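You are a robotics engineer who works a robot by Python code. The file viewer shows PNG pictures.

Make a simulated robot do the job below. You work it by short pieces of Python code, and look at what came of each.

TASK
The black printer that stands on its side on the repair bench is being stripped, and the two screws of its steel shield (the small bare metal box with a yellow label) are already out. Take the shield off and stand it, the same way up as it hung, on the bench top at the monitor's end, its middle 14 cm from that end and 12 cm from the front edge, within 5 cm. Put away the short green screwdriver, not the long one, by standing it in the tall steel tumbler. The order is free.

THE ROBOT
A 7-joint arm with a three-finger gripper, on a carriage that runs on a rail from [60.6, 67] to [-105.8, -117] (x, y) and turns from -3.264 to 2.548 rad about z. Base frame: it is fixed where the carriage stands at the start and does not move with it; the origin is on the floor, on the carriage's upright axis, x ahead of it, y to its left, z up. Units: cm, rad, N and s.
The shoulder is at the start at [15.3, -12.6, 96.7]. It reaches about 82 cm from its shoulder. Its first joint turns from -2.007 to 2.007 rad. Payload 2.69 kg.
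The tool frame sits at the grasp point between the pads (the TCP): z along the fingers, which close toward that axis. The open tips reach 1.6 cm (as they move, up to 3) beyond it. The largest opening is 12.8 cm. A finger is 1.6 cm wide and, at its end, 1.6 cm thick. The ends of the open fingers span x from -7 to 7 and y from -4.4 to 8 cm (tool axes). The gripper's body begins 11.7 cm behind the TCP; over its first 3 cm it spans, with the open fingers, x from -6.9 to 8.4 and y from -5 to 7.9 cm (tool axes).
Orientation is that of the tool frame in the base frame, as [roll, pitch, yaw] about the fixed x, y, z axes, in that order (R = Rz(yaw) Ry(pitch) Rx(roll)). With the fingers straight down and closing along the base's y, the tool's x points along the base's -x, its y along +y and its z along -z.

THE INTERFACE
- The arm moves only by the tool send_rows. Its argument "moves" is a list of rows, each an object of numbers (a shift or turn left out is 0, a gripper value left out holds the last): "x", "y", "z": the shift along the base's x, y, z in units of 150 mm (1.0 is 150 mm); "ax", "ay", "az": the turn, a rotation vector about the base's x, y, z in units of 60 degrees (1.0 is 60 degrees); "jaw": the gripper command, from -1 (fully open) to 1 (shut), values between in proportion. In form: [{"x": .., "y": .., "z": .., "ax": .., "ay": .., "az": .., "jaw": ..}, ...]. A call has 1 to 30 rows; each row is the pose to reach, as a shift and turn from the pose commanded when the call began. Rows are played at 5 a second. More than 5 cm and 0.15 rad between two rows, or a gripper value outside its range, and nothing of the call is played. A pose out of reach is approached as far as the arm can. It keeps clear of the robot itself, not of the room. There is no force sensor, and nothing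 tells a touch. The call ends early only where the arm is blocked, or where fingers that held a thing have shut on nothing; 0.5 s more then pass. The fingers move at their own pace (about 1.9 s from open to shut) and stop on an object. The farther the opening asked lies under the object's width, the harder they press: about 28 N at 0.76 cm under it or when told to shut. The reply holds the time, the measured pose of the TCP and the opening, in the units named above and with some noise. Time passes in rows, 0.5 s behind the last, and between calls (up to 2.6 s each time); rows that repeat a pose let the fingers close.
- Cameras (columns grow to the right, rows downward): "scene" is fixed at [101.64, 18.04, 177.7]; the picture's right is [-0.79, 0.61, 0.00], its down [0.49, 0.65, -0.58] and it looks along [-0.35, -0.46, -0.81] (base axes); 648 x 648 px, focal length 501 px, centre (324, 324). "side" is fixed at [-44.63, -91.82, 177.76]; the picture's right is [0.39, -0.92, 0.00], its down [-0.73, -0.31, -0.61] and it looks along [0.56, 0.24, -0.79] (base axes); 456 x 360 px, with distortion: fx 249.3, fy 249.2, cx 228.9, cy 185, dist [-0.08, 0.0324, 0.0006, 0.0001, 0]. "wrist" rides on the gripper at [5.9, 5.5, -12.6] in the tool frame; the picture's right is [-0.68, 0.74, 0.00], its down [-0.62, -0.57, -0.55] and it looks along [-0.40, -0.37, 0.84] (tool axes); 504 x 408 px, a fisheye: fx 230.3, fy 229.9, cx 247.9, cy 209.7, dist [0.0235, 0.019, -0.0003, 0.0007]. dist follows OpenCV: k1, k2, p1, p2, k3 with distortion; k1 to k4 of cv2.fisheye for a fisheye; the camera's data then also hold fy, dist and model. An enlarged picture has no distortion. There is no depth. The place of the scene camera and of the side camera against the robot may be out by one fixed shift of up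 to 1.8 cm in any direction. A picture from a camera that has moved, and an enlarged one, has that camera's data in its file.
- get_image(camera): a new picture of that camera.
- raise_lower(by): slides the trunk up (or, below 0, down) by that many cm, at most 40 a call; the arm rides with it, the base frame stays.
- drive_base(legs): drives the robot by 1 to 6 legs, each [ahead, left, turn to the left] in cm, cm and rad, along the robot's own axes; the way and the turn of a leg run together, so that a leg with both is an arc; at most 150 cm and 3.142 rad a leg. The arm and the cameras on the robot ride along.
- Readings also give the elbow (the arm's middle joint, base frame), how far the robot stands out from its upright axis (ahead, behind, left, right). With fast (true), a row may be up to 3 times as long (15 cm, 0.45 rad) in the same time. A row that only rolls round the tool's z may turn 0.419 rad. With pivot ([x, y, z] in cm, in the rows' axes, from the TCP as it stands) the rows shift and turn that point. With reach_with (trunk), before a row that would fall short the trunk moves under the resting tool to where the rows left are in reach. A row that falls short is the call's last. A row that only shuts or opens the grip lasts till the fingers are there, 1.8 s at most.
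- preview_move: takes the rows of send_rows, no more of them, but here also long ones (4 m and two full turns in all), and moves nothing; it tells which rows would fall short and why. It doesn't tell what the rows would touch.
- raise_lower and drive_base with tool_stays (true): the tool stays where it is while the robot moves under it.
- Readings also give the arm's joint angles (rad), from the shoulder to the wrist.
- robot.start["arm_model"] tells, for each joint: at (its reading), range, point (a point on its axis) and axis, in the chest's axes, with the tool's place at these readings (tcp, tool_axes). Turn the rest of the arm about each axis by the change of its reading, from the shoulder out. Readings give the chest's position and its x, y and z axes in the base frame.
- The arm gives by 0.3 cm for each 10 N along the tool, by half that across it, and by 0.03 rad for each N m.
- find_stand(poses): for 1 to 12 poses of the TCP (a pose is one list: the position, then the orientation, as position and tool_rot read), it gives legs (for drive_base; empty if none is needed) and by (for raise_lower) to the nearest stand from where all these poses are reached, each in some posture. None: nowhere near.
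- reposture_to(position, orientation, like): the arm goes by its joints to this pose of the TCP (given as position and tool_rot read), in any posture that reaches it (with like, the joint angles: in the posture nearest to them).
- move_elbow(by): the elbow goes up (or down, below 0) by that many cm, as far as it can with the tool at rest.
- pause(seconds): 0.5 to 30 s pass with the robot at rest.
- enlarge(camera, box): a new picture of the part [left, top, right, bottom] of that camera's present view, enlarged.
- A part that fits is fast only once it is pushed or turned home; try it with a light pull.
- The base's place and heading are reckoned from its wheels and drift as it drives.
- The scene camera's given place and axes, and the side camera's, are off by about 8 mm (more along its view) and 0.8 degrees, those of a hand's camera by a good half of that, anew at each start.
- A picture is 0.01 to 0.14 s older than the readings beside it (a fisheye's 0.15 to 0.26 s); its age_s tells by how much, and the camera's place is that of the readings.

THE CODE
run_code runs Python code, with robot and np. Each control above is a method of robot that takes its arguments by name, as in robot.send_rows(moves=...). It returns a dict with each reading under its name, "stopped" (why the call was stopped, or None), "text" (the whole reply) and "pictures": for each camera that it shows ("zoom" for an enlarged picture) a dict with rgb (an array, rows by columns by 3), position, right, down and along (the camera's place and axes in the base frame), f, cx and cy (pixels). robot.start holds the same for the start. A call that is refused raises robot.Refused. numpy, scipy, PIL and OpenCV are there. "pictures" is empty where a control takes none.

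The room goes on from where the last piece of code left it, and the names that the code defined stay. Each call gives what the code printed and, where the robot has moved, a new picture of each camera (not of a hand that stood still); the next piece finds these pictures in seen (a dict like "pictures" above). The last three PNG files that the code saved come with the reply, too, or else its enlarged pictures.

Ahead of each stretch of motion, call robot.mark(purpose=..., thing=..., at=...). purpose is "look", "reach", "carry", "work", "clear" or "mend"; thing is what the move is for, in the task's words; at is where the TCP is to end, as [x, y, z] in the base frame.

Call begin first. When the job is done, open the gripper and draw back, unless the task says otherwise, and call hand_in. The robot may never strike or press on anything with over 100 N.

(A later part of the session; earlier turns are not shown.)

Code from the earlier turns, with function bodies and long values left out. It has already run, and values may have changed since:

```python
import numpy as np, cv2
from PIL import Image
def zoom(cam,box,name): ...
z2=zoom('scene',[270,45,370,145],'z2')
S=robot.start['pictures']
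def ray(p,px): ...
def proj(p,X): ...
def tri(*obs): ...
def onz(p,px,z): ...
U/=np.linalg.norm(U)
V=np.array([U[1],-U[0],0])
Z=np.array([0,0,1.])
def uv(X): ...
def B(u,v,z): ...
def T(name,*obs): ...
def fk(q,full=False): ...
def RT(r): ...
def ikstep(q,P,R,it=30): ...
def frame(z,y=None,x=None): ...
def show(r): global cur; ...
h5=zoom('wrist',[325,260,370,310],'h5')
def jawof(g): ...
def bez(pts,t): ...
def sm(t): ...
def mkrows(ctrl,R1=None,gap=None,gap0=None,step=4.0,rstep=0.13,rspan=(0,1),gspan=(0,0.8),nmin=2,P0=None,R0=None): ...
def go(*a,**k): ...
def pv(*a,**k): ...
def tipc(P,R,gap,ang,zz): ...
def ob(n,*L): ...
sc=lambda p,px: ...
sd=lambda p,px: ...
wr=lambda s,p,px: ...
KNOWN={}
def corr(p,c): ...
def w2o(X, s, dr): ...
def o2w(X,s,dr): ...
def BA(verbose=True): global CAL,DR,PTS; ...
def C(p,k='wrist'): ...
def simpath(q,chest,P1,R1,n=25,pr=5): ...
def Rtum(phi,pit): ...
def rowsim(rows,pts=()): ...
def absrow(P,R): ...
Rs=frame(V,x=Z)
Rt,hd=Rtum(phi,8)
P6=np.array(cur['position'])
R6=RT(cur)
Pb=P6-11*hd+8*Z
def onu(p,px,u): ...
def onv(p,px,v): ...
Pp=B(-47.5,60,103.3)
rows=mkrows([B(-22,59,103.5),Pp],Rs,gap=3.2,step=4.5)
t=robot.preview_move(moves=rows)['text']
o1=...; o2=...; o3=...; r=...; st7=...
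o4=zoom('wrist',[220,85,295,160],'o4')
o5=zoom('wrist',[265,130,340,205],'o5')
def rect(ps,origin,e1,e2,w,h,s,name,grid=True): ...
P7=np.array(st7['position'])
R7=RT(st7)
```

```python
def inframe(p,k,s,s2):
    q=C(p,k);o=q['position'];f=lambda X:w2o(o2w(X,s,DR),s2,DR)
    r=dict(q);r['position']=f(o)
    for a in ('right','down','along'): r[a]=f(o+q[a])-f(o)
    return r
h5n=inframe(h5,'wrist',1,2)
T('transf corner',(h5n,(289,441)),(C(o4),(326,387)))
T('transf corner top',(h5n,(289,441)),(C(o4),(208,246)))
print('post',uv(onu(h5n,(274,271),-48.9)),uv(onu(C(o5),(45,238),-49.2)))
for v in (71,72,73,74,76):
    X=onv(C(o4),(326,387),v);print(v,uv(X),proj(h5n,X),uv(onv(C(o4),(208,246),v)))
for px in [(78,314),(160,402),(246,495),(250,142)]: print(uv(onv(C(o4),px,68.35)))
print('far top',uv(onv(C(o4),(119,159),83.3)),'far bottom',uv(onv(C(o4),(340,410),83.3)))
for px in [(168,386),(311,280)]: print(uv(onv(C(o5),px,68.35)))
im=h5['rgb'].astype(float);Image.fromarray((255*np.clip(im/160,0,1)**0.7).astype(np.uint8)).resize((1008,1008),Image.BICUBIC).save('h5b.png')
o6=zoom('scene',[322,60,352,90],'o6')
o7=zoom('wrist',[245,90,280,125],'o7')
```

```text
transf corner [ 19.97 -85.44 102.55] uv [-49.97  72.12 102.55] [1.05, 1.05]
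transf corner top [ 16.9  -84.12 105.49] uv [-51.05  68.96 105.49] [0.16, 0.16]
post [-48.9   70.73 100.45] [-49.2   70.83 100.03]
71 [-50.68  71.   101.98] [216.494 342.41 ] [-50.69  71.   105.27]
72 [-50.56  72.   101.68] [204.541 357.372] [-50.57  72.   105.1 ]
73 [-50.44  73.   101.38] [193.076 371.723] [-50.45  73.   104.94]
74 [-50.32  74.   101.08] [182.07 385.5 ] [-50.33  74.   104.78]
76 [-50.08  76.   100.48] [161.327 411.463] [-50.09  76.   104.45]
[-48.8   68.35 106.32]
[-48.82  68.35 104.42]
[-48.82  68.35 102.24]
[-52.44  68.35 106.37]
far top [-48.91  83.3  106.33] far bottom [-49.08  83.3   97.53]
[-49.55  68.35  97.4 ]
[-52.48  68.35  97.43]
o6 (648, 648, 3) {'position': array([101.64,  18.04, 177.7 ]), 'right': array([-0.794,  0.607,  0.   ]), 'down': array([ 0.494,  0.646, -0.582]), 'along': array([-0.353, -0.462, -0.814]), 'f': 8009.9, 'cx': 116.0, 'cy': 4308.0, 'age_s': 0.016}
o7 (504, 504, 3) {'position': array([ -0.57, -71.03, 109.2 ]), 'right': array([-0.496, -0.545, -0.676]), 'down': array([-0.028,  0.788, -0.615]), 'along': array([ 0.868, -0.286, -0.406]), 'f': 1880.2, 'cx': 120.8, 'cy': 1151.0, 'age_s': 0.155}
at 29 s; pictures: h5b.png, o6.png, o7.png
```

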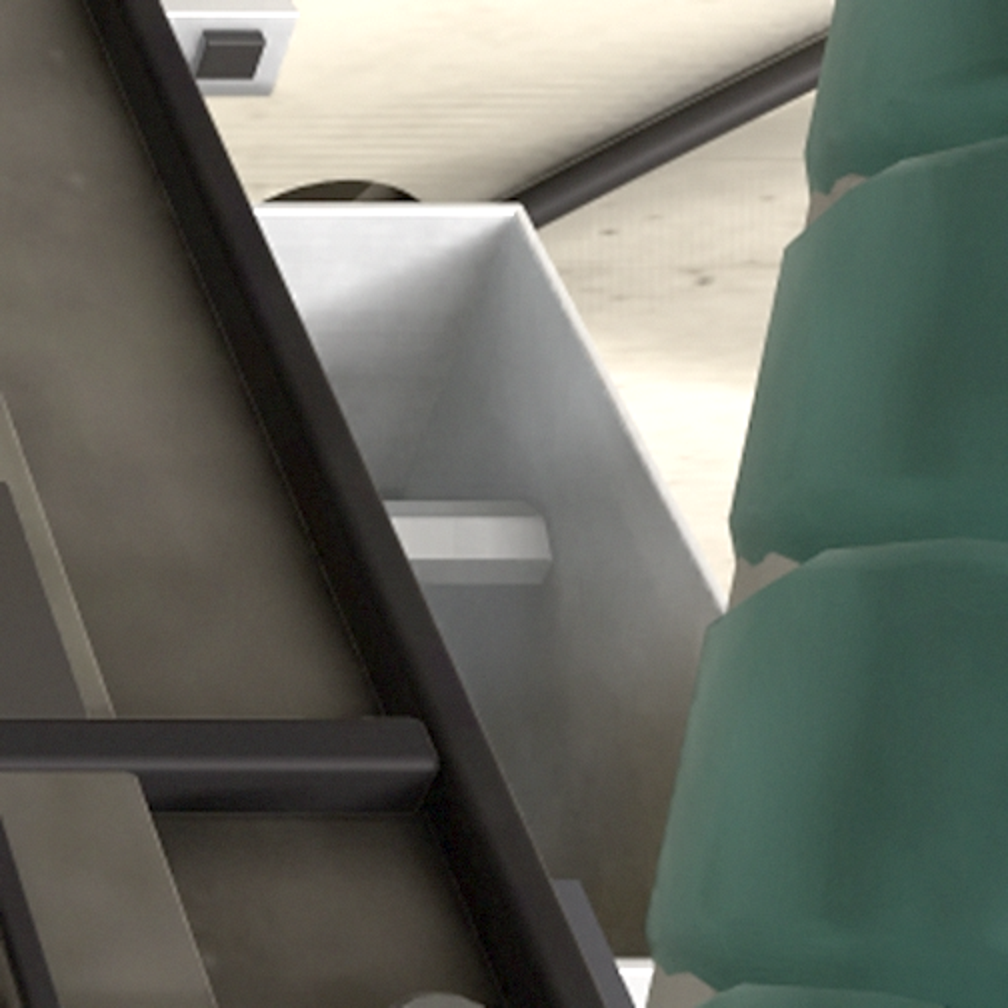

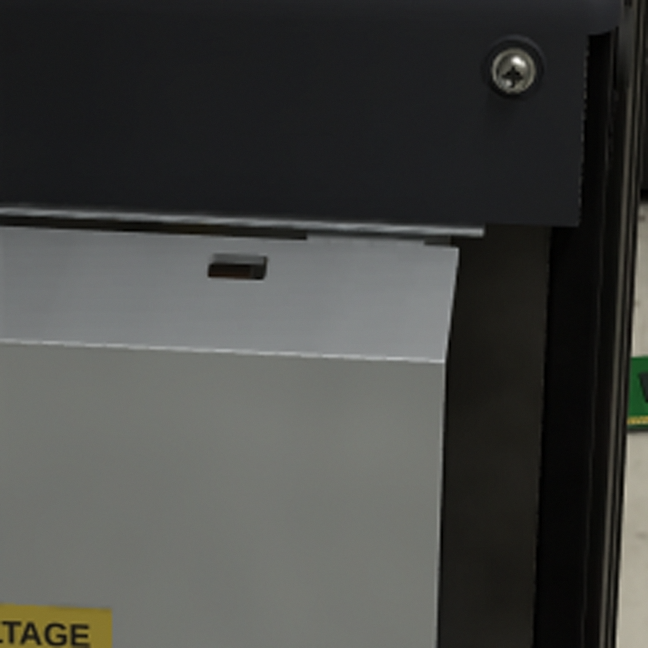

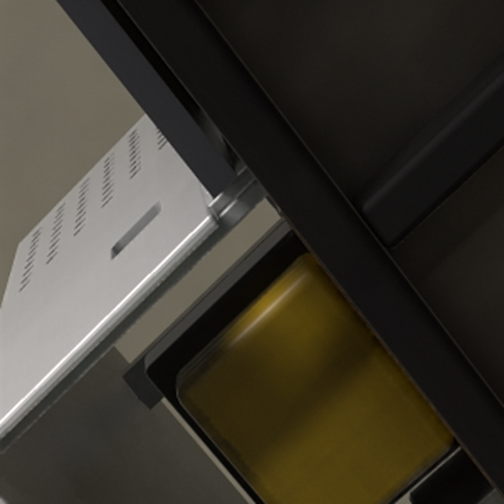

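```python
Pq=B(-48.5,67.0,103.0)
robot.mark(purpose='reach',thing='steel shield',at=B(-48.55,68.6,103).tolist())
r=go([Pq-4*V,Pq],Rs,step=2.0)
st8=cur
p1=zoom('wrist',[190,100,350,260],'p1')
p2=zoom('scene',[300,50,410,160],'p2')
p3=zoom('wrist',[210,105,300,195],'p3')
```

```text
6 rows
stopped None t 30.7 tcp uvz [-48.66  67.1  102.89] rot [0.091, -1.564, 2.317] gap 3.16 q [1.37, 0.367, 0.728, 1.682, -0.705, -1.422, -2.093] base [-7.11, -7.99, 0.014] chest [-6.91, -7.52, 98.54] elbow [-33.58  28.9  117.78]
p1 (504, 504, 3) {'position': array([  3.9 , -76.43, 108.74]), 'right': array([-0.489, -0.552, -0.675]), 'down': array([-0.029,  0.784, -0.62 ]), 'along': array([ 0.872, -0.284, -0.399]), 'f': 641.3, 'cx': 176.8, 'cy': 352.0, 'age_s': 0.161}
p2 (648, 648, 3) {'position': array([101.64,  18.04, 177.7 ]), 'right': array([-0.794,  0.607,  0.   ]), 'down': array([ 0.494,  0.646, -0.582]), 'along': array([-0.353, -0.462, -0.814]), 'f': 2949.1, 'cx': 141.4, 'cy': 1614.1, 'age_s': 0.022}
p3 (504, 504, 3) {'position': array([  3.9 , -76.43, 108.74]), 'right': array([-0.489, -0.552, -0.675]), 'down': array([-0.029,  0.784, -0.62 ]), 'along': array([ 0.872, -0.284, -0.399]), 'f': 1169.3, 'cx': 211.7, 'cy': 578.4, 'age_s': 0.161}
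at 31 s; pictures: scene, wrist, side, p1.png, p2.png, p3.png
```

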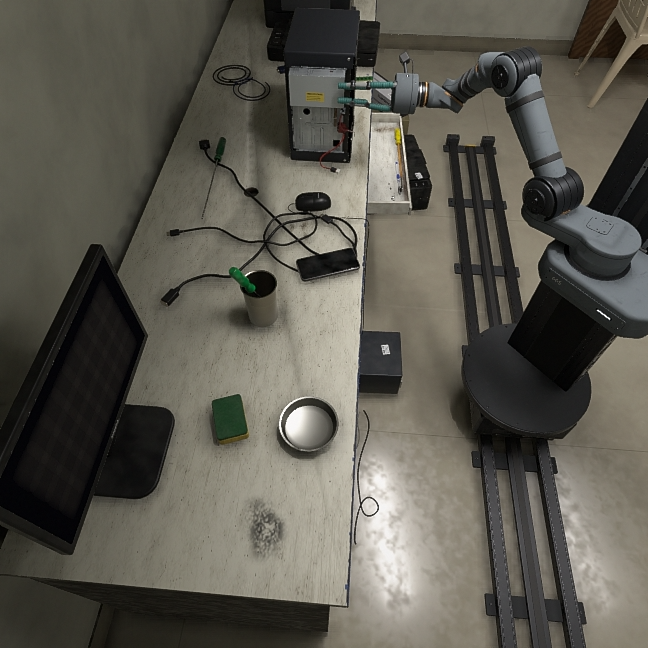

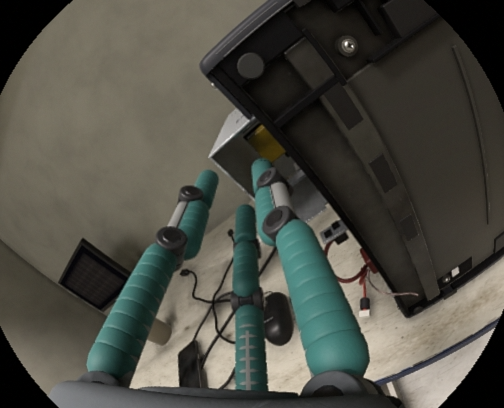

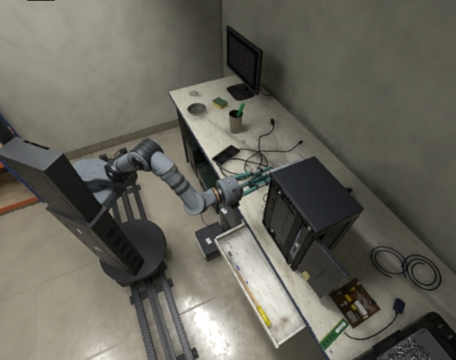

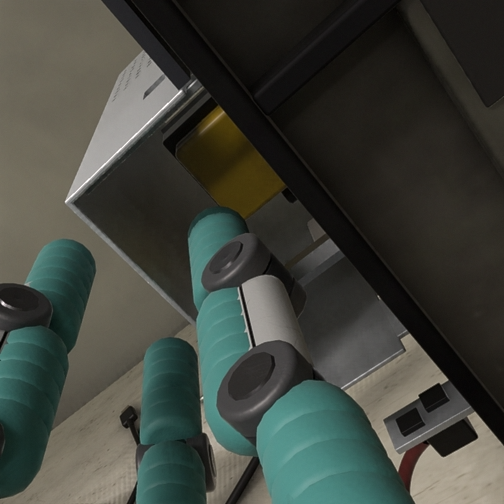

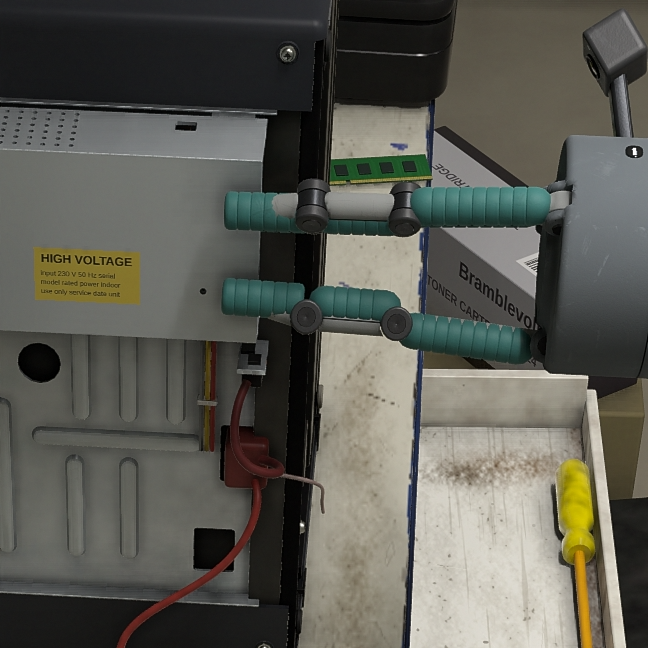

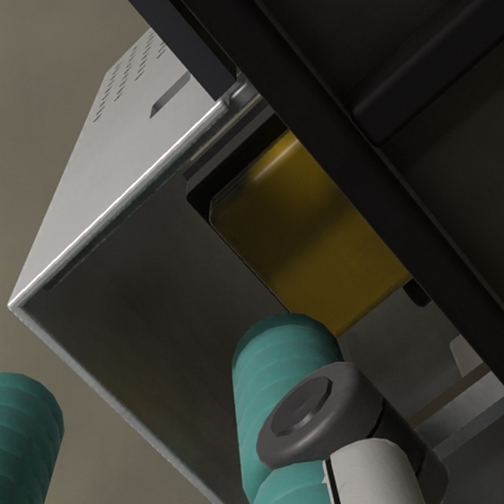

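```python
T('core corner',(C(p3),(186,197)),(C(o4),(207,247)))
T('yellow corner',(C(p3),(209,212)),(C(o4),(229,262)))
T('plate corner',(C(p3),(8,305)),(C(o4),(77,314)))
T('plate far corner',(C(p3),(108,67)),(C(o4),(119,159)))
T('flange',(C(p1),(404,351)),(C(o5),(314,279)))
print(uv(onv(C(p3),(8,305),68.35)),uv(onv(C(p3),(210,503),68.35)))
rect([C(p1),C(p3)],B(-45,68.35,110),-U,-Z,13,16,60,'rect')
```

```text
core corner [ 22.32 -87.77 104.55] uv [-50.13  75.42 104.55] [0.0, 0.0]
yellow corner [ 22.25 -87.88 104.04] uv [-50.26  75.45 104.04] [0.03, 0.03]
plate corner [ 18.89 -82.55 106.24] uv [-48.56  69.38 106.24] [0.04, 0.04]
plate far corner [ 32.67 -94.71 106.06] uv [-48.33  87.76 106.06] [0.07, 0.07]
flange [ 15.76 -85.14  97.13] uv [-52.57  68.79  97.13] [0.07, 0.07]
[-48.95  68.35 106.44] [-48.92  68.35 102.51]
at 31 s; pictures: rect.png
```

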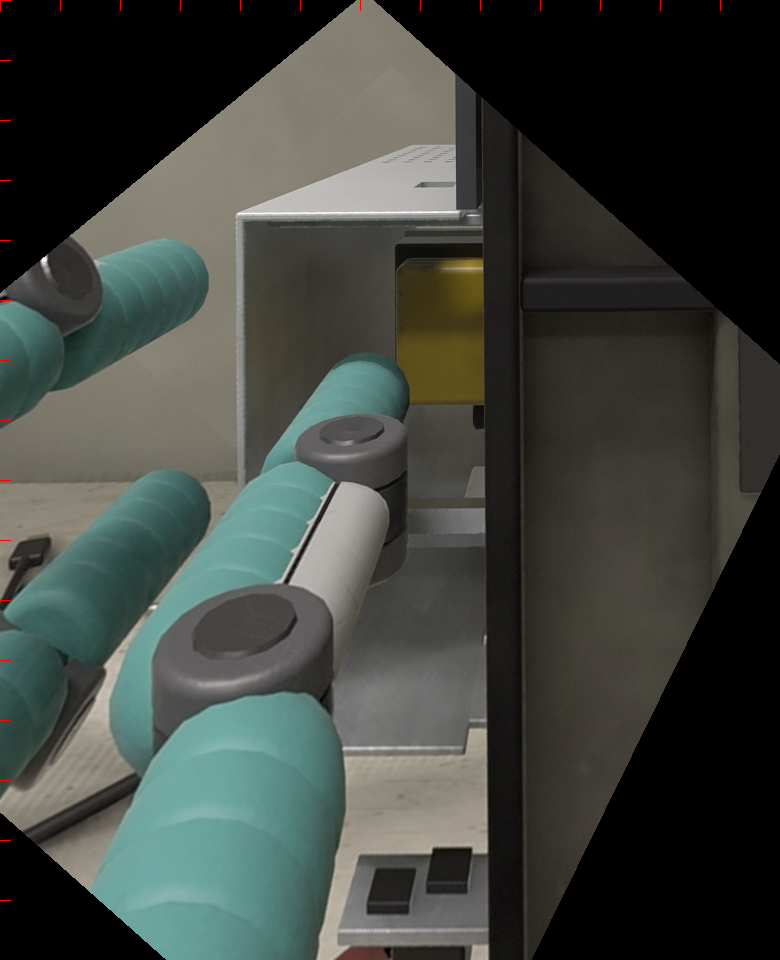

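```python
Pg=B(-48.66,68.8,102.9)
rows=mkrows([Pg],RT(cur),step=1.5)
rows+= [dict(rows[-1],jaw=1.0)]
r=robot.send_rows(moves=rows);show(r);st9=cur
q1=zoom('wrist',[180,100,350,270],'q1')
q2=zoom('scene',[275,50,385,160],'q2')
rect([C(q1)],B(-45,68.35,110),-U,-Z,13,16,60,'rect')
```

```text
stopped None t 32.7 tcp uvz [-48.49  68.73 102.73] rot [0.113, -1.564, 2.296] gap 0.73 q [1.356, 0.347, 0.756, 1.623, -0.705, -1.382, -2.089] base [-7.11, -7.99, 0.014] chest [-6.91, -7.52, 98.54] elbow [-33.45  30.05 117.28]
q1 (504, 504, 3) {'position': array([  5.39, -77.47, 108.7 ]), 'right': array([-0.49 , -0.551, -0.675]), 'down': array([-0.027,  0.784, -0.621]), 'along': array([ 0.871, -0.286, -0.399]), 'f': 602.6, 'cx': 196.6, 'cy': 331.1, 'age_s': 0.185}
q2 (648, 648, 3) {'position': array([101.64,  18.04, 177.7 ]), 'right': array([-0.794,  0.607,  0.   ]), 'down': array([ 0.494,  0.646, -0.582]), 'along': array([-0.353, -0.462, -0.814]), 'f': 2949.1, 'cx': 288.7, 'cy': 1614.1, 'age_s': 0.046}
at 33 s; pictures: scene, wrist, side, q1.png, q2.png, rect.png
```

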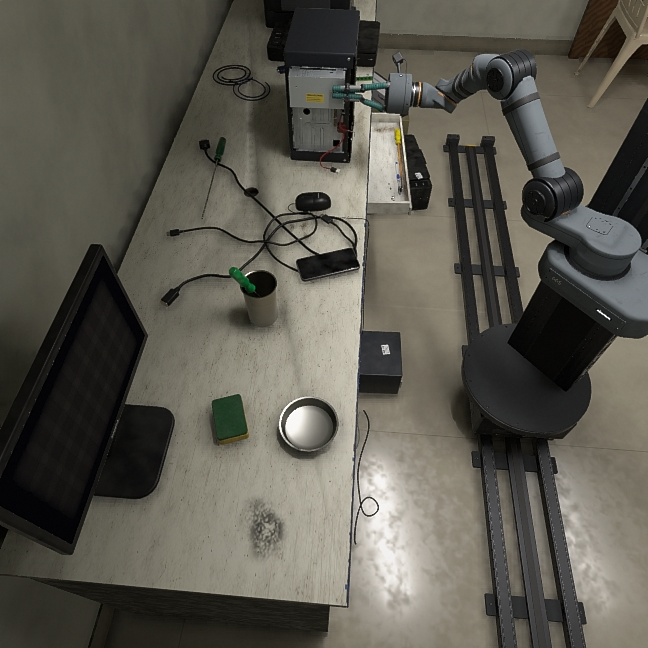

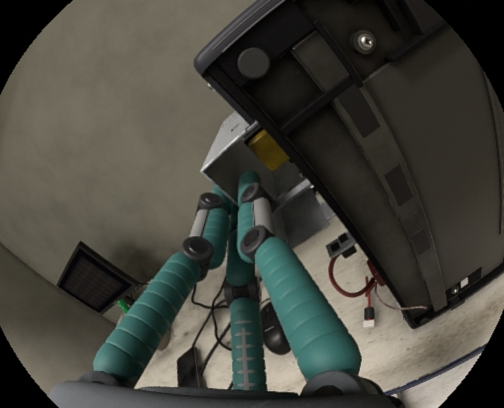

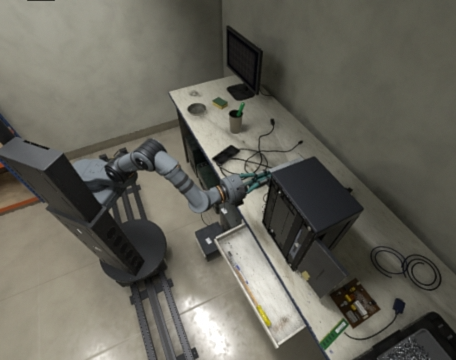

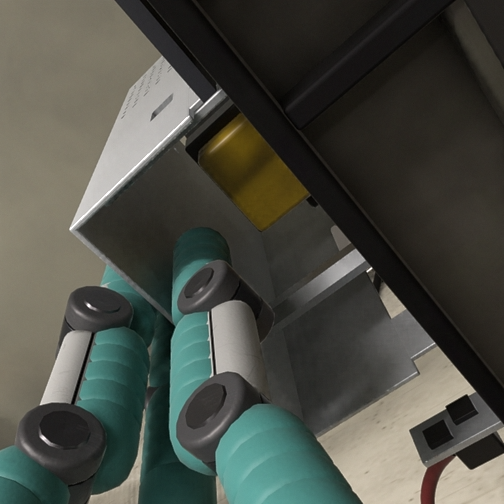

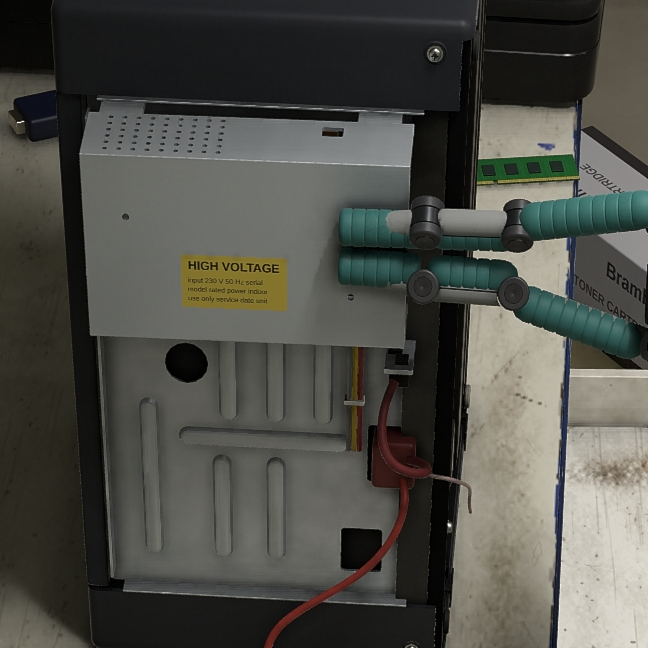

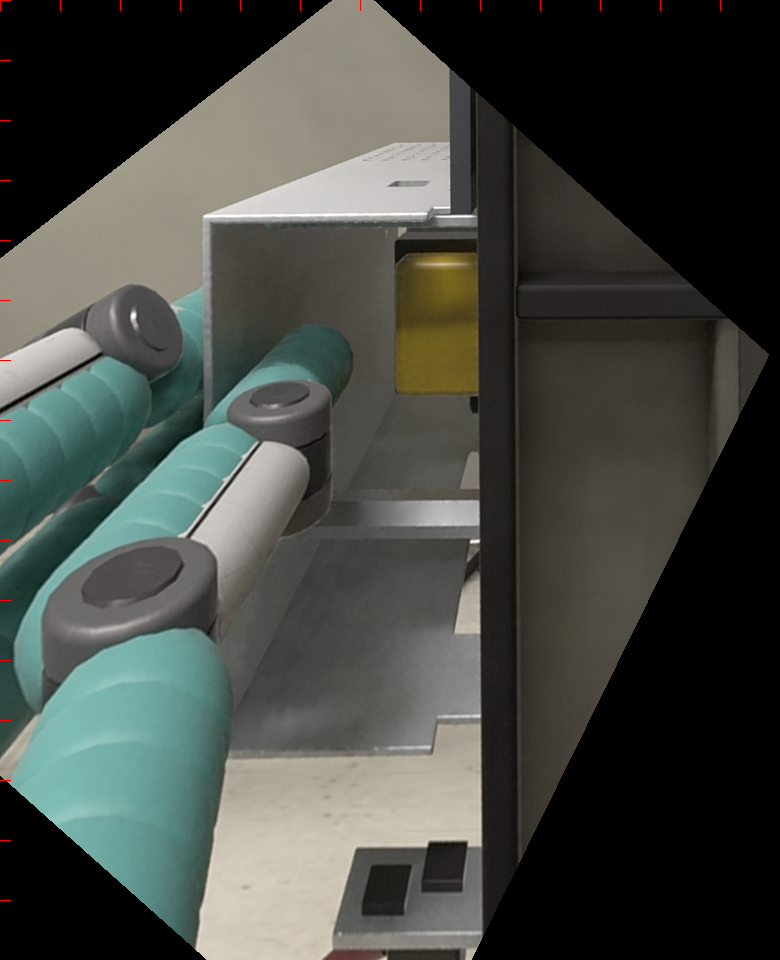

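```python
P9=np.array(cur['position']);R9=RT(cur)
robot.mark(purpose='work',thing='steel shield',at=(P9+10*U).tolist())
r=go([P9+2.5*U],R9,step=0.8)
q3=zoom('wrist',[180,100,350,270],'q3')
q4=zoom('scene',[275,50,385,160],'q4')
rect([C(q3)],B(-43,68.35,110),-U,-Z,13,16,60,'rect')
```

```text
6 rows
stopped None t 34.1 tcp uvz [-45.92  68.83 102.79] rot [0.263, -1.562, 2.144] gap 0.73 q [1.309, 0.374, 0.707, 1.73, -0.656, -1.398, -2.147] base [-7.11, -7.99, 0.014] chest [-6.91, -7.52, 98.54] elbow [-31.64  30.33 118.18]
q3 (504, 504, 3) {'position': array([  7.11, -75.61, 108.67]), 'right': array([-0.491, -0.551, -0.675]), 'down': array([-0.025,  0.783, -0.621]), 'along': array([ 0.871, -0.288, -0.399]), 'f': 602.6, 'cx': 196.6, 'cy': 331.1, 'age_s': 0.156}
q4 (648, 648, 3) {'position': array([101.64,  18.04, 177.7 ]), 'right': array([-0.794,  0.607,  0.   ]), 'down': array([ 0.494,  0.646, -0.582]), 'along': array([-0.353, -0.462, -0.814]), 'f': 2949.1, 'cx': 288.7, 'cy': 1614.1, 'age_s': 0.017}
at 34 s; pictures: scene, wrist, side, q3.png, q4.png, rect.png
```

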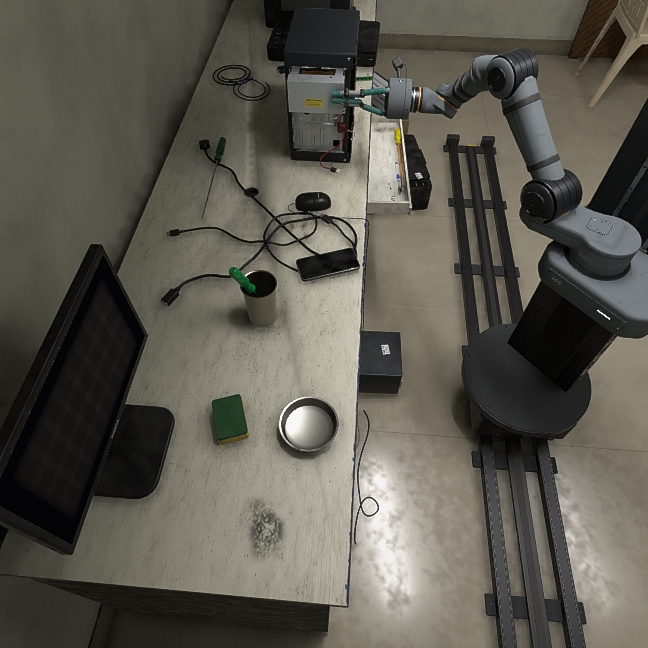

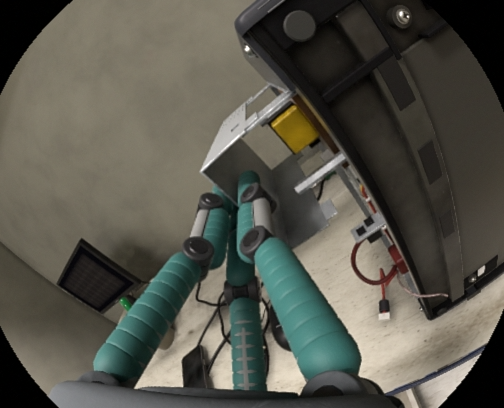

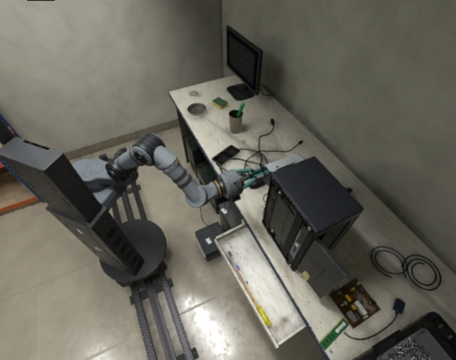

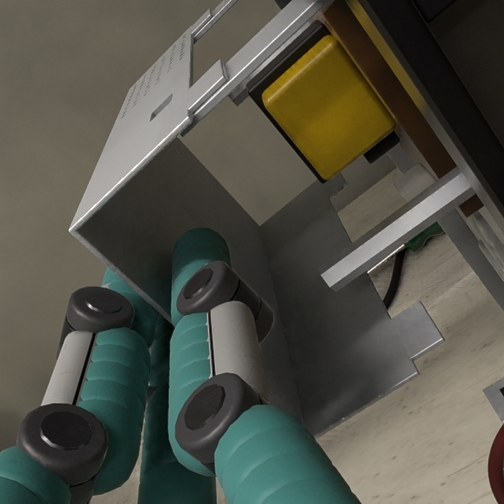

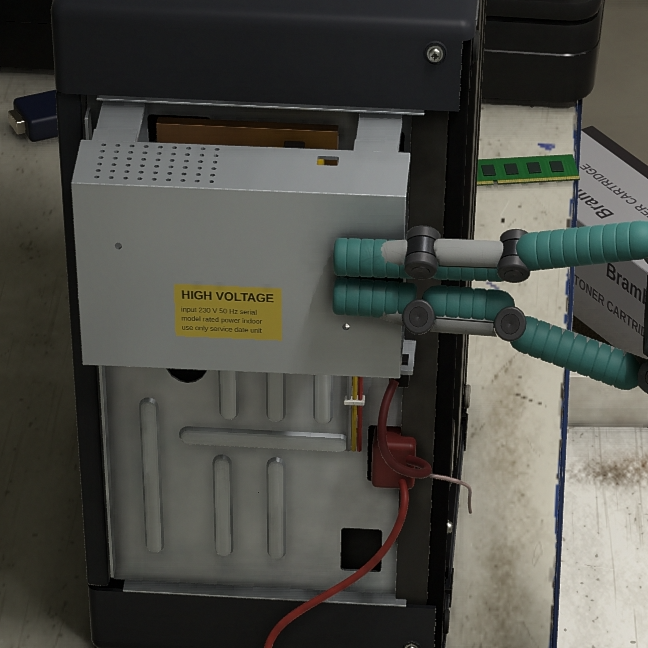

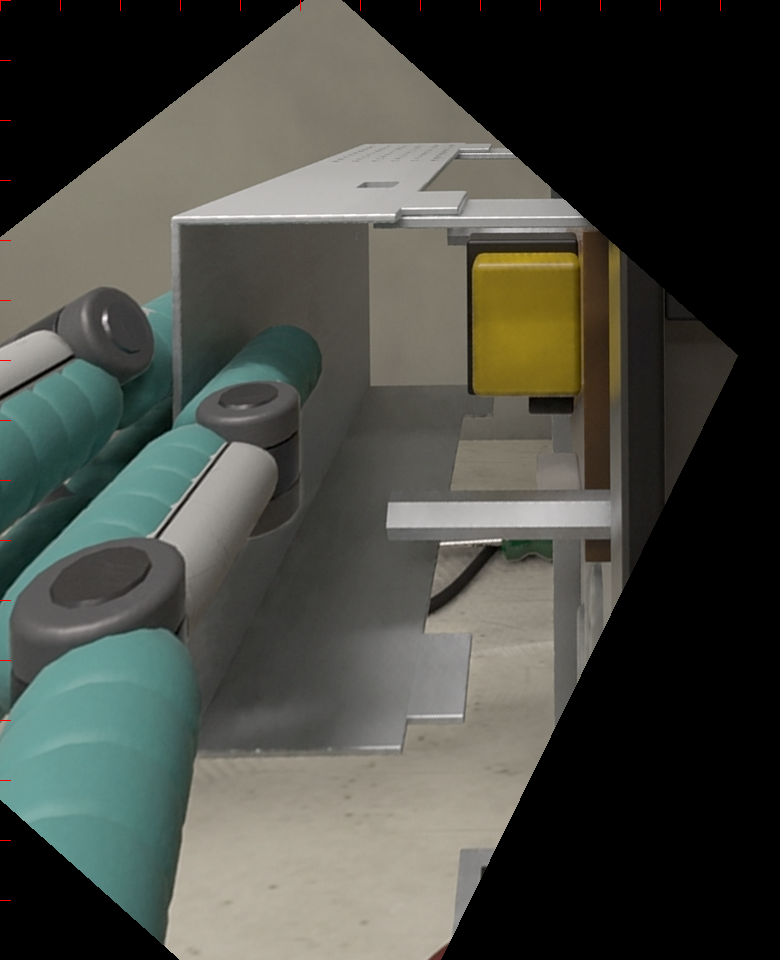

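```python
qc=np.array(cur['joint angles']);P10=np.array(cur['position'])
q=simpath(qc,np.array(cur['chest position']),B(-28,64.5,104),Rs,pr=25)
for ub in (25,35,50,65):
    print(ub);ch=B(ub,0,98.6)
    q2_=simpath(q,ch,B(58.7,64.3,88),Rs,pr=5)
    q2_=simpath(q2_,ch,B(58.7,64.3,81.5),Rs,pr=25)
    print([uv(x+ch) for x in fk(q2_,True)[2]])
    q2_=simpath(q2_,ch,B(58.7,54,83),Rs,pr=25)
    print([uv(x+ch) for x in fk(q2_,True)[2]])
print(robot.find_stand(poses=[list(B(58.7,v,z))+list(cur['tool_rot']) for v,z in ((64.3,88),(64.3,81.5),(54,83))])['text'])
```

```text
[ 1.02  0.51  0.33  2.44 -0.37 -1.57 -2.41]
  worst 0.0 maxstep 0.04 angle 1
25
    [ 0.56  0.88  0.42  2.57 -0.17 -1.76 -2.5 ]
    [ 0.1   1.14  0.57  2.57  0.11 -1.9  -2.53]
    [-0.23  1.12  0.72  2.5   0.51 -2.02 -2.48]
    [-0.46  1.01  0.86  2.32  0.83 -1.97 -2.49]
    [-0.56  0.81  1.01  2.07  1.06 -1.83 -2.6 ]
  worst 0.0211 maxstep 0.14 angle 0
    [-0.58  0.83  1.23  1.93  1.1  -1.93 -2.51]
  worst 0.0 maxstep 0.01 angle 0
[array([29.02,  4.45, 88.6 ]), array([44.21,  8.44, 96.6 ]), array([44.21,  8.44, 98.6 ]), array([ 57.24,  33.49, 104.86]), array([58.82, 36.51, 97.35]), array([58.7, 36.3, 81.5]), array([58.7 , 43.3 , 81.49])]
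    [-0.89  1.07  1.17  2.18  1.33 -2.17 -2.27]
  worst 0.0001 maxstep 0.01 angle 0
[array([29.02,  4.45, 88.6 ]), array([44.7 ,  3.56, 96.6 ]), array([44.7 ,  3.56, 98.6 ]), array([ 59.42,  27.16, 106.54]), array([60.43, 28.77, 98.52]), array([58.7, 26. , 83. ]), array([58.7 , 33.  , 82.99])]
35
    [ 0.68  0.77  0.42  2.57 -0.18 -1.76 -2.5 ]
    [ 0.25  1.09  0.57  2.57  0.01 -1.9  -2.53]
    [-0.05  1.15  0.71  2.54  0.33 -2.07 -2.48]
    [-0.31  1.13  0.86  2.43  0.64 -2.12 -2.42]
    [-0.48  1.03  0.98  2.26  0.88 -2.06 -2.43]
  worst 0.0201 maxstep 0.13 angle 0
    [-0.52  1.08  1.22  2.1   0.94 -2.18 -2.35]
  worst 0.0001 maxstep 0.01 angle 0
[array([39.02,  4.45, 88.6 ]), array([53.95,  9.31, 96.6 ]), array([53.95,  9.31, 98.6 ]), array([ 58.84,  37.08, 105.06]), array([59.21, 39.15, 97.09]), array([58.7, 36.3, 81.5]), array([58.7 , 43.3 , 81.49])]
    [-0.92  1.48  1.19  2.3   1.15 -2.47 -2.12]
  worst 0.0 maxstep 0.02 angle 0
[array([39.02,  4.45, 88.6 ]), array([54.67,  3.1 , 96.6 ]), array([54.67,  3.1 , 98.6 ]), array([ 59.52,  30.62, 106.1 ]), array([59.65, 31.35, 97.89]), array([58.71, 26.  , 83.  ]), array([58.7 , 33.  , 82.99])]
50
    [ 0.87  0.58  0.42  2.57 -0.18 -1.75 -2.5 ]
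    [ 0.53  0.92  0.57  2.57 -0.1  -1.9  -2.52]
    [ 0.3   1.05  0.71  2.57  0.08 -2.08 -2.52]
    [ 0.09  1.13  0.86  2.52  0.31 -2.24 -2.46]
    [-0.13  1.19  0.99  2.43  0.52 -2.33 -2.37]
  worst 0.0136 maxstep 0.08 angle 0
    [-0.19  1.26  1.24  2.25  0.58 -2.44 -2.32]
  worst 0.0001 maxstep 0.01 angle 0
[array([54.02,  4.45, 88.6 ]), array([66.52, 13.95, 96.6 ]), array([66.52, 13.95, 98.6 ]), array([ 57.18,  40.66, 104.62]), array([56.93, 41.39, 96.41]), array([58.7, 36.3, 81.5]), array([58.7 , 43.3 , 81.49])]
    [-0.47  1.76  1.24  2.47  0.59 -2.79 -2.23]
  worst 0.0001 maxstep 0.02 angle 0
[array([54.02,  4.45, 88.6 ]), array([68.67, 10.11, 96.6 ]), array([68.67, 10.11, 98.6 ]), array([ 53.63,  34.1 , 104.55]), array([54.19, 33.22, 96.38]), array([58.7, 26. , 83. ]), array([58.7, 33. , 83. ])]
65
    [ 0.96  0.54  0.44  2.51 -0.24 -1.72 -2.48]
    [ 0.89  0.58  0.57  2.56 -0.12 -1.9  -2.52]
    [ 0.77  0.69  0.71  2.57 -0.03 -2.06 -2.54]
    [ 0.67  0.76  0.86  2.55  0.08 -2.23 -2.53]
    [ 0.56  0.84  1.01  2.51  0.18 -2.37 -2.49]
  worst 0.0033 maxstep 0.04 angle 0
    [ 0.53  0.9   1.26  2.33  0.22 -2.47 -2.48]
  worst 0.0001 maxstep 0.01 angle 0
[array([69.02,  4.45, 88.6 ]), array([72.29, 19.81, 96.6 ]), array([72.29, 19.81, 98.6 ]), array([ 54.23,  41.75, 104.  ]), array([54.3 , 41.67, 95.75]), array([58.7, 36.3, 81.5]), array([58.7 , 43.3 , 81.49])]
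    [ 0.48  1.4   1.31  2.57 -0.38 -2.34 -2.96]
  worst 0.0217 maxstep 0.07 angle 0
[array([69.02,  4.45, 88.6 ]), array([72.96, 19.65, 96.6 ]), array([72.96, 19.65, 98.6 ]), array([ 46.8 ,  31.32, 102.64]), array([48.97, 30.35, 94.75]), array([58.65, 26.02, 82.96]), array([58.66, 33.02, 82.97])]
legs: [[25.18, 27.05, 0.0]]
by: 0.0
at 34 s; pictures: scene, wrist, side
```

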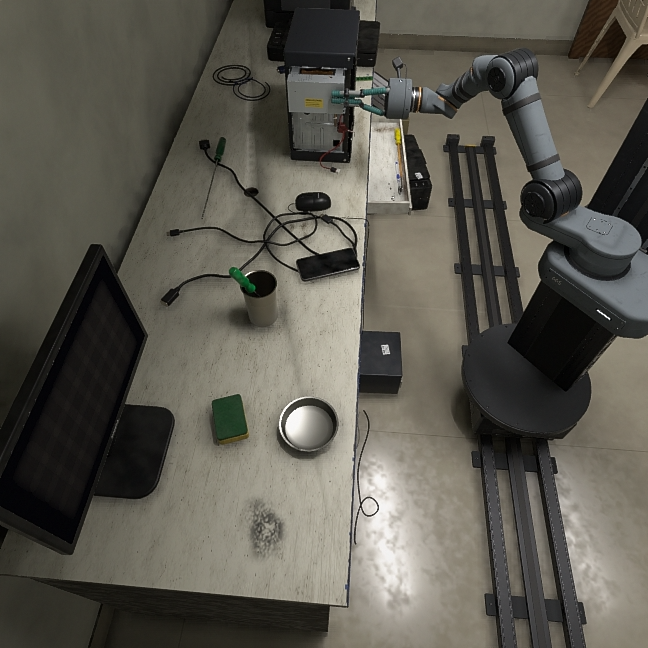

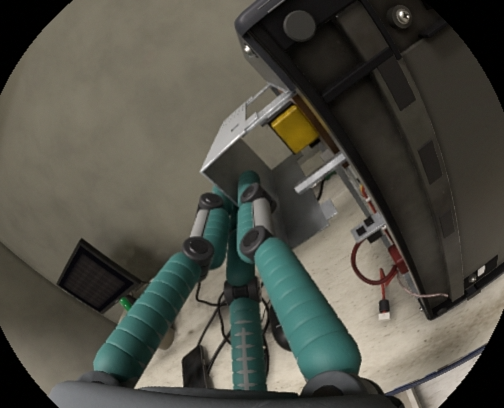

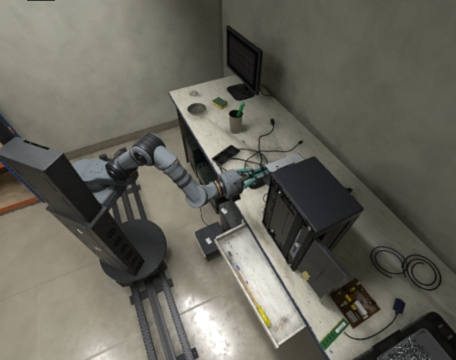

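```python
for px in [(452,80),(440,150)]: print('wall foot',uv(onz(C(S['wrist']),px,0)))
for px in [(140,138),(170,128)]: print('wall foot',uv(onz(C(S['side'],'side'),px,0)))
print('dish',uv(onz(C(S['scene'],'scene'),(308,425),79.5)),uv(onz(C(S['scene'],'scene'),(306,452),79.5)))
q=simpath(qc,np.array(cur['chest position']),B(-37,65.5,104),Rs,pr=25)
for ub,zc_ in ((82,98.6),(82,84)):
    print(ub);ch=B(ub,0,zc_)
    q2_=simpath(q,ch,B(58.7,64.3,88),Rs,pr=25)
    q2_=simpath(q2_,ch,B(58.7,64.3,81.5),Rs,pr=25)
    print([uv(x+ch) for x in fk(q2_,True)[2]])
    q2_=simpath(q2_,ch,B(58.7,54,83),Rs,pr=25)
    print([uv(x+ch) for x in fk(q2_,True)[2]])
```

```text
wall foot [124.06  22.25   0.  ]
wall foot [129.9   70.21   0.  ]
wall foot [125.82  29.35   0.  ]
wall foot [127.39  63.34   0.  ]
dish [38.51 69.78 79.5 ] [44.37 69.56 79.5 ]
    [ 1.18  0.46  0.47  2.16 -0.54 -1.5  -2.29]
  worst 0.0001 maxstep 0.02 angle 1
82
    [ 1.09  0.56  0.99  2.22 -0.26 -1.97 -2.55]
  worst 0.0 maxstep 0.02 angle 0
    [ 1.08  0.56  1.22  2.08 -0.22 -2.06 -2.58]
  worst 0.0 maxstep 0.01 angle 0
[array([86.02,  4.45, 88.6 ]), array([80.66, 19.21, 96.6 ]), array([80.66, 19.21, 98.6 ]), array([ 58.42,  36.53, 105.07]), array([56.65, 37.91, 97.14]), array([58.7, 36.3, 81.5]), array([58.71, 43.3 , 81.49])]
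    [ 1.26  0.65  1.21  2.39 -0.46 -2.16 -2.81]
  worst 0.0 maxstep 0.01 angle 0
[array([86.02,  4.45, 88.6 ]), array([78.13, 18.02, 96.6 ]), array([78.13, 18.02, 98.6 ]), array([ 52.14,  28.71, 105.48]), array([52.26, 28.66, 97.24]), array([58.7, 26. , 83. ]), array([58.7 , 33.  , 82.99])]
82
    [ 1.12  0.5   0.45  2.31 -0.45 -1.59 -2.37]
  worst 0.0 maxstep 0.01 angle 0
    [ 1.1   0.53  0.68  2.31 -0.35 -1.79 -2.47]
  worst 0.0001 maxstep 0.01 angle 0
[array([86.02,  4.45, 74.  ]), array([80.39, 19.1 , 82.  ]), array([80.39, 19.1 , 84.  ]), array([ 64.06,  32.06, 104.06]), array([60.5 , 34.89, 97.19]), array([58.7, 36.3, 81.5]), array([58.7 , 43.3 , 81.49])]
    [ 1.16  0.81  0.57  2.57 -0.62 -1.91 -2.52]
  worst 0.0047 maxstep 0.04 angle 0
[array([86.02,  4.45, 74.  ]), array([79.54, 18.75, 82.  ]), array([79.54, 18.75, 84.  ]), array([ 62.13,  24.81, 106.3 ]), array([58.76, 25.99, 98.86]), array([58.65, 26.02, 83.01]), array([58.66, 33.02, 83.01])]
at 34 s; pictures: none, as the robot has not moved
```

```python
robot.mark(purpose='work',thing='steel shield',at=B(-36,66,103.5).tolist())
r=go([P10+6*U,P10+8*U,B(-36,66,103.5)],RT(cur),step=2.0)
q5=zoom('wrist',[180,100,350,270],'q5')
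q6=zoom('scene',[270,50,400,180],'q6')
```

```text
8 rows
stopped None t 36.1 tcp uvz [-35.78  66.01 103.64] rot [0.2, -1.567, 2.211] gap 0.69 q [1.15, 0.485, 0.482, 2.173, -0.506, -1.515, -2.311] base [-7.11, -7.99, 0.014] chest [-6.9, -7.52, 98.54] elbow [-25.34  29.02 122.45]
q5 (504, 504, 3) {'position': array([ 11.81, -66.18, 109.41]), 'right': array([-0.491, -0.549, -0.676]), 'down': array([-0.028,  0.786, -0.618]), 'along': array([ 0.871, -0.284, -0.401]), 'f': 602.6, 'cx': 196.6, 'cy': 331.1, 'age_s': 0.18}
q6 (648, 648, 3) {'position': array([101.64,  18.04, 177.7 ]), 'right': array([-0.794,  0.607,  0.   ]), 'down': array([ 0.494,  0.646, -0.582]), 'along': array([-0.353, -0.462, -0.814]), 'f': 2495.4, 'cx': 269.2, 'cy': 1365.8, 'age_s': 0.041}
at 36 s; pictures: scene, wrist, side, q5.png, q6.png
```

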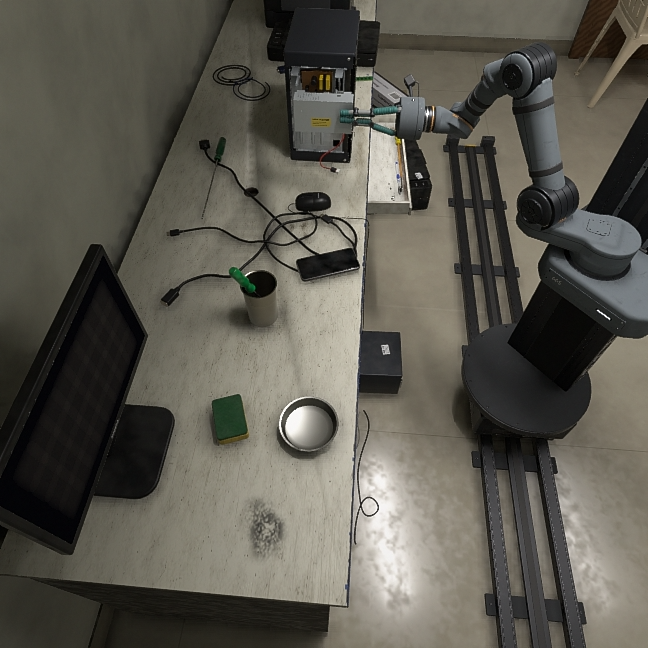

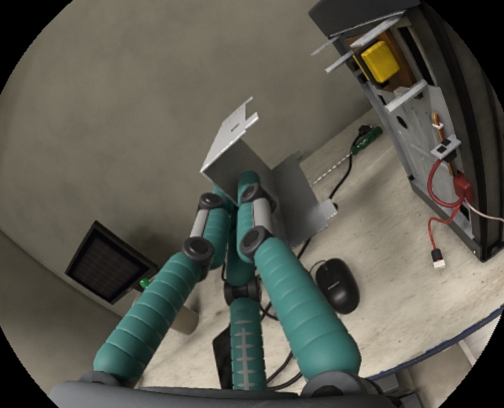

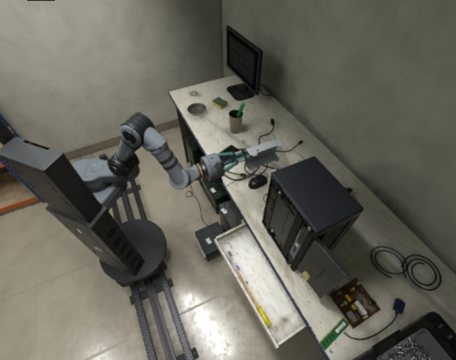

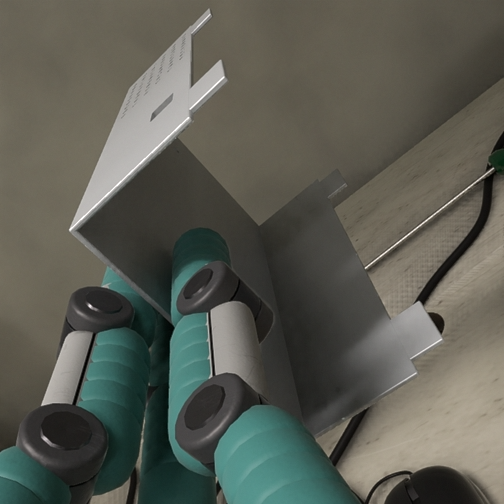

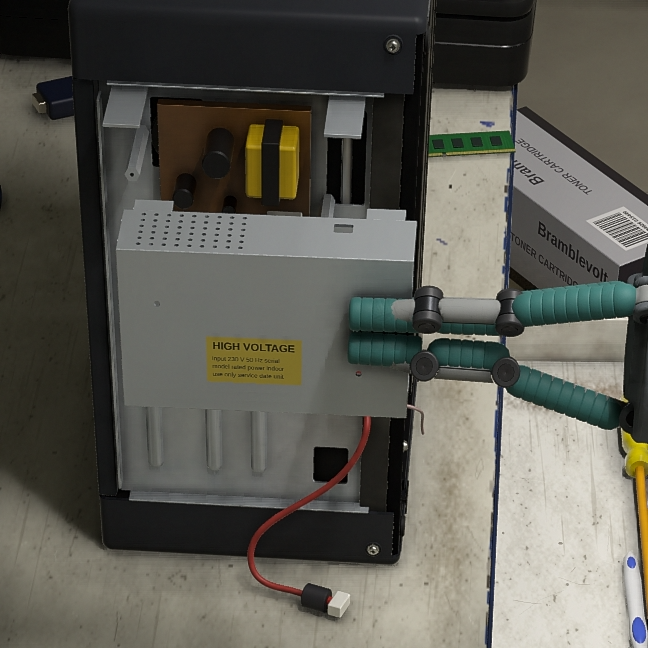

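```python
robot.mark(purpose='carry',thing='steel shield',at=B(58.7,64.3,81.5).tolist())
d=92*U;h=cur['robot x, y, heading'][2]
r=robot.drive_base(legs=[[d[0]*np.cos(h)+d[1]*np.sin(h),-d[0]*np.sin(h)+d[1]*np.cos(h),0]]);show(r);st11=cur
r1=zoom('wrist',[180,100,350,270],'r1')
r2=zoom('scene',[180,460,368,648],'r2')
r3=zoom('side',[140,45,240,124],'r3')
```

```text
stopped None t 40.8 tcp uvz [ 56.15  65.93 103.56] rot [0.193, -1.566, 2.208] gap 0.69 q [1.15, 0.483, 0.483, 2.171, -0.504, -1.515, -2.311] base [55.29, 60.76, 0.009] chest [54.97, 60.84, 98.7] elbow [ 67.1   29.19 122.54]
r1 (504, 504, 3) {'position': array([ 73.46,   1.92, 109.49]), 'right': array([-0.494, -0.547, -0.675]), 'down': array([-0.024,  0.785, -0.619]), 'along': array([ 0.869, -0.29 , -0.401]), 'f': 602.6, 'cx': 196.6, 'cy': 331.1, 'age_s': 0.186}
r2 (648, 648, 3) {'position': array([101.64,  18.04, 177.7 ]), 'right': array([-0.794,  0.607,  0.   ]), 'down': array([ 0.494,  0.646, -0.582]), 'along': array([-0.353, -0.462, -0.814]), 'f': 1725.5, 'cx': 496.3, 'cy': -468.8, 'age_s': 0.047}
r3 (360, 456, 3) {'position': array([-44.63, -91.82, 177.76]), 'right': array([ 0.39 , -0.921,  0.   ]), 'down': array([-0.73 , -0.309, -0.61 ]), 'along': array([ 0.561,  0.238, -0.793]), 'f': 1077.1, 'cx': 401.7, 'cy': 624.8, 'age_s': 0.028}
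at 41 s; pictures: scene, wrist, side, r1.png, r2.png, r3.png
```

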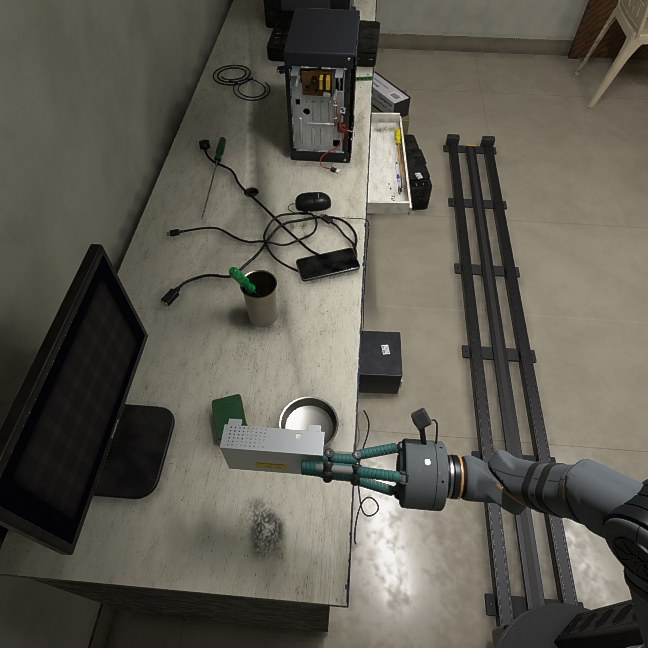

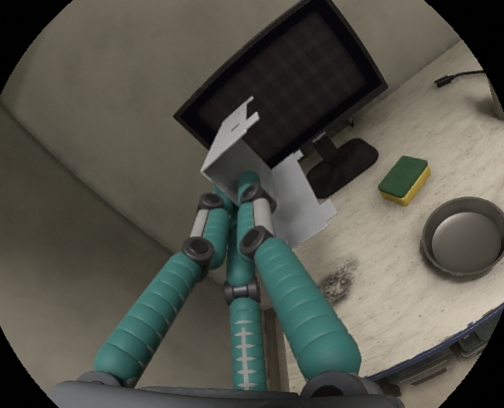

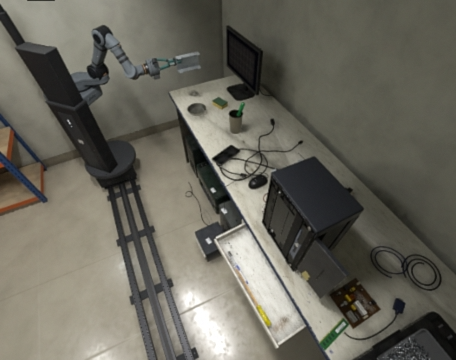

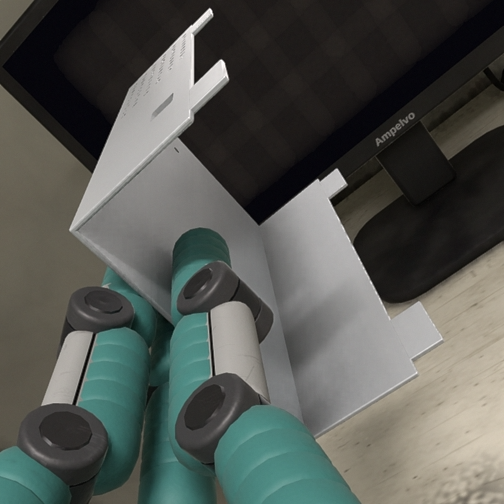

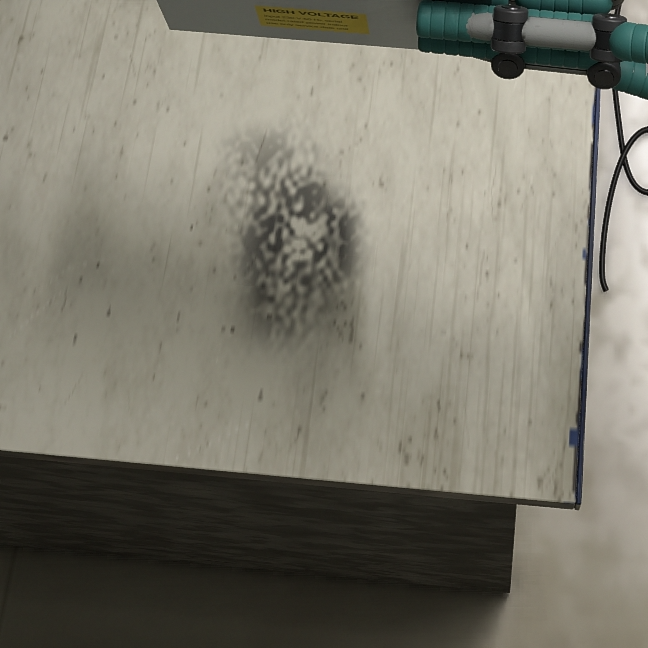

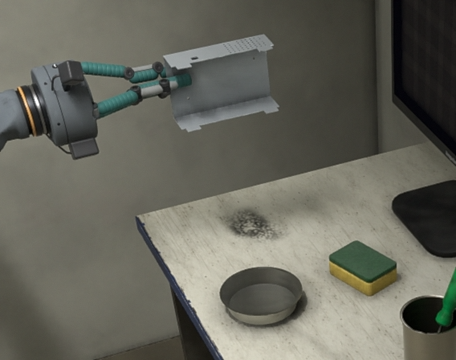

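```python
W11=seen['wrist']
r4=zoom('scene',[200,380,350,530],'r4')
r5=zoom('wrist',[310,140,460,310],'r5')
r6=zoom('wrist',[310,250,375,315],'r6')
```

```text
r4 (648, 648, 3) {'position': array([101.64,  18.04, 177.7 ]), 'right': array([-0.794,  0.607,  0.   ]), 'down': array([ 0.494,  0.646, -0.582]), 'along': array([-0.353, -0.462, -0.814]), 'f': 2162.7, 'cx': 535.7, 'cy': -241.9, 'age_s': 0.047}
r5 (504, 504, 3) {'position': array([ 73.46,   1.92, 109.49]), 'right': array([-0.494, -0.547, -0.675]), 'down': array([-0.024,  0.785, -0.619]), 'along': array([ 0.869, -0.29 , -0.401]), 'f': 471.2, 'cx': -130.3, 'cy': 201.7, 'age_s': 0.186}
r6 (504, 504, 3) {'position': array([ 73.46,   1.92, 109.49]), 'right': array([-0.494, -0.547, -0.675]), 'down': array([-0.024,  0.785, -0.619]), 'along': array([ 0.869, -0.29 , -0.401]), 'f': 1337.2, 'cx': -373.0, 'cy': -233.2, 'age_s': 0.186}
at 41 s; pictures: r4.png, r5.png, r6.png
```

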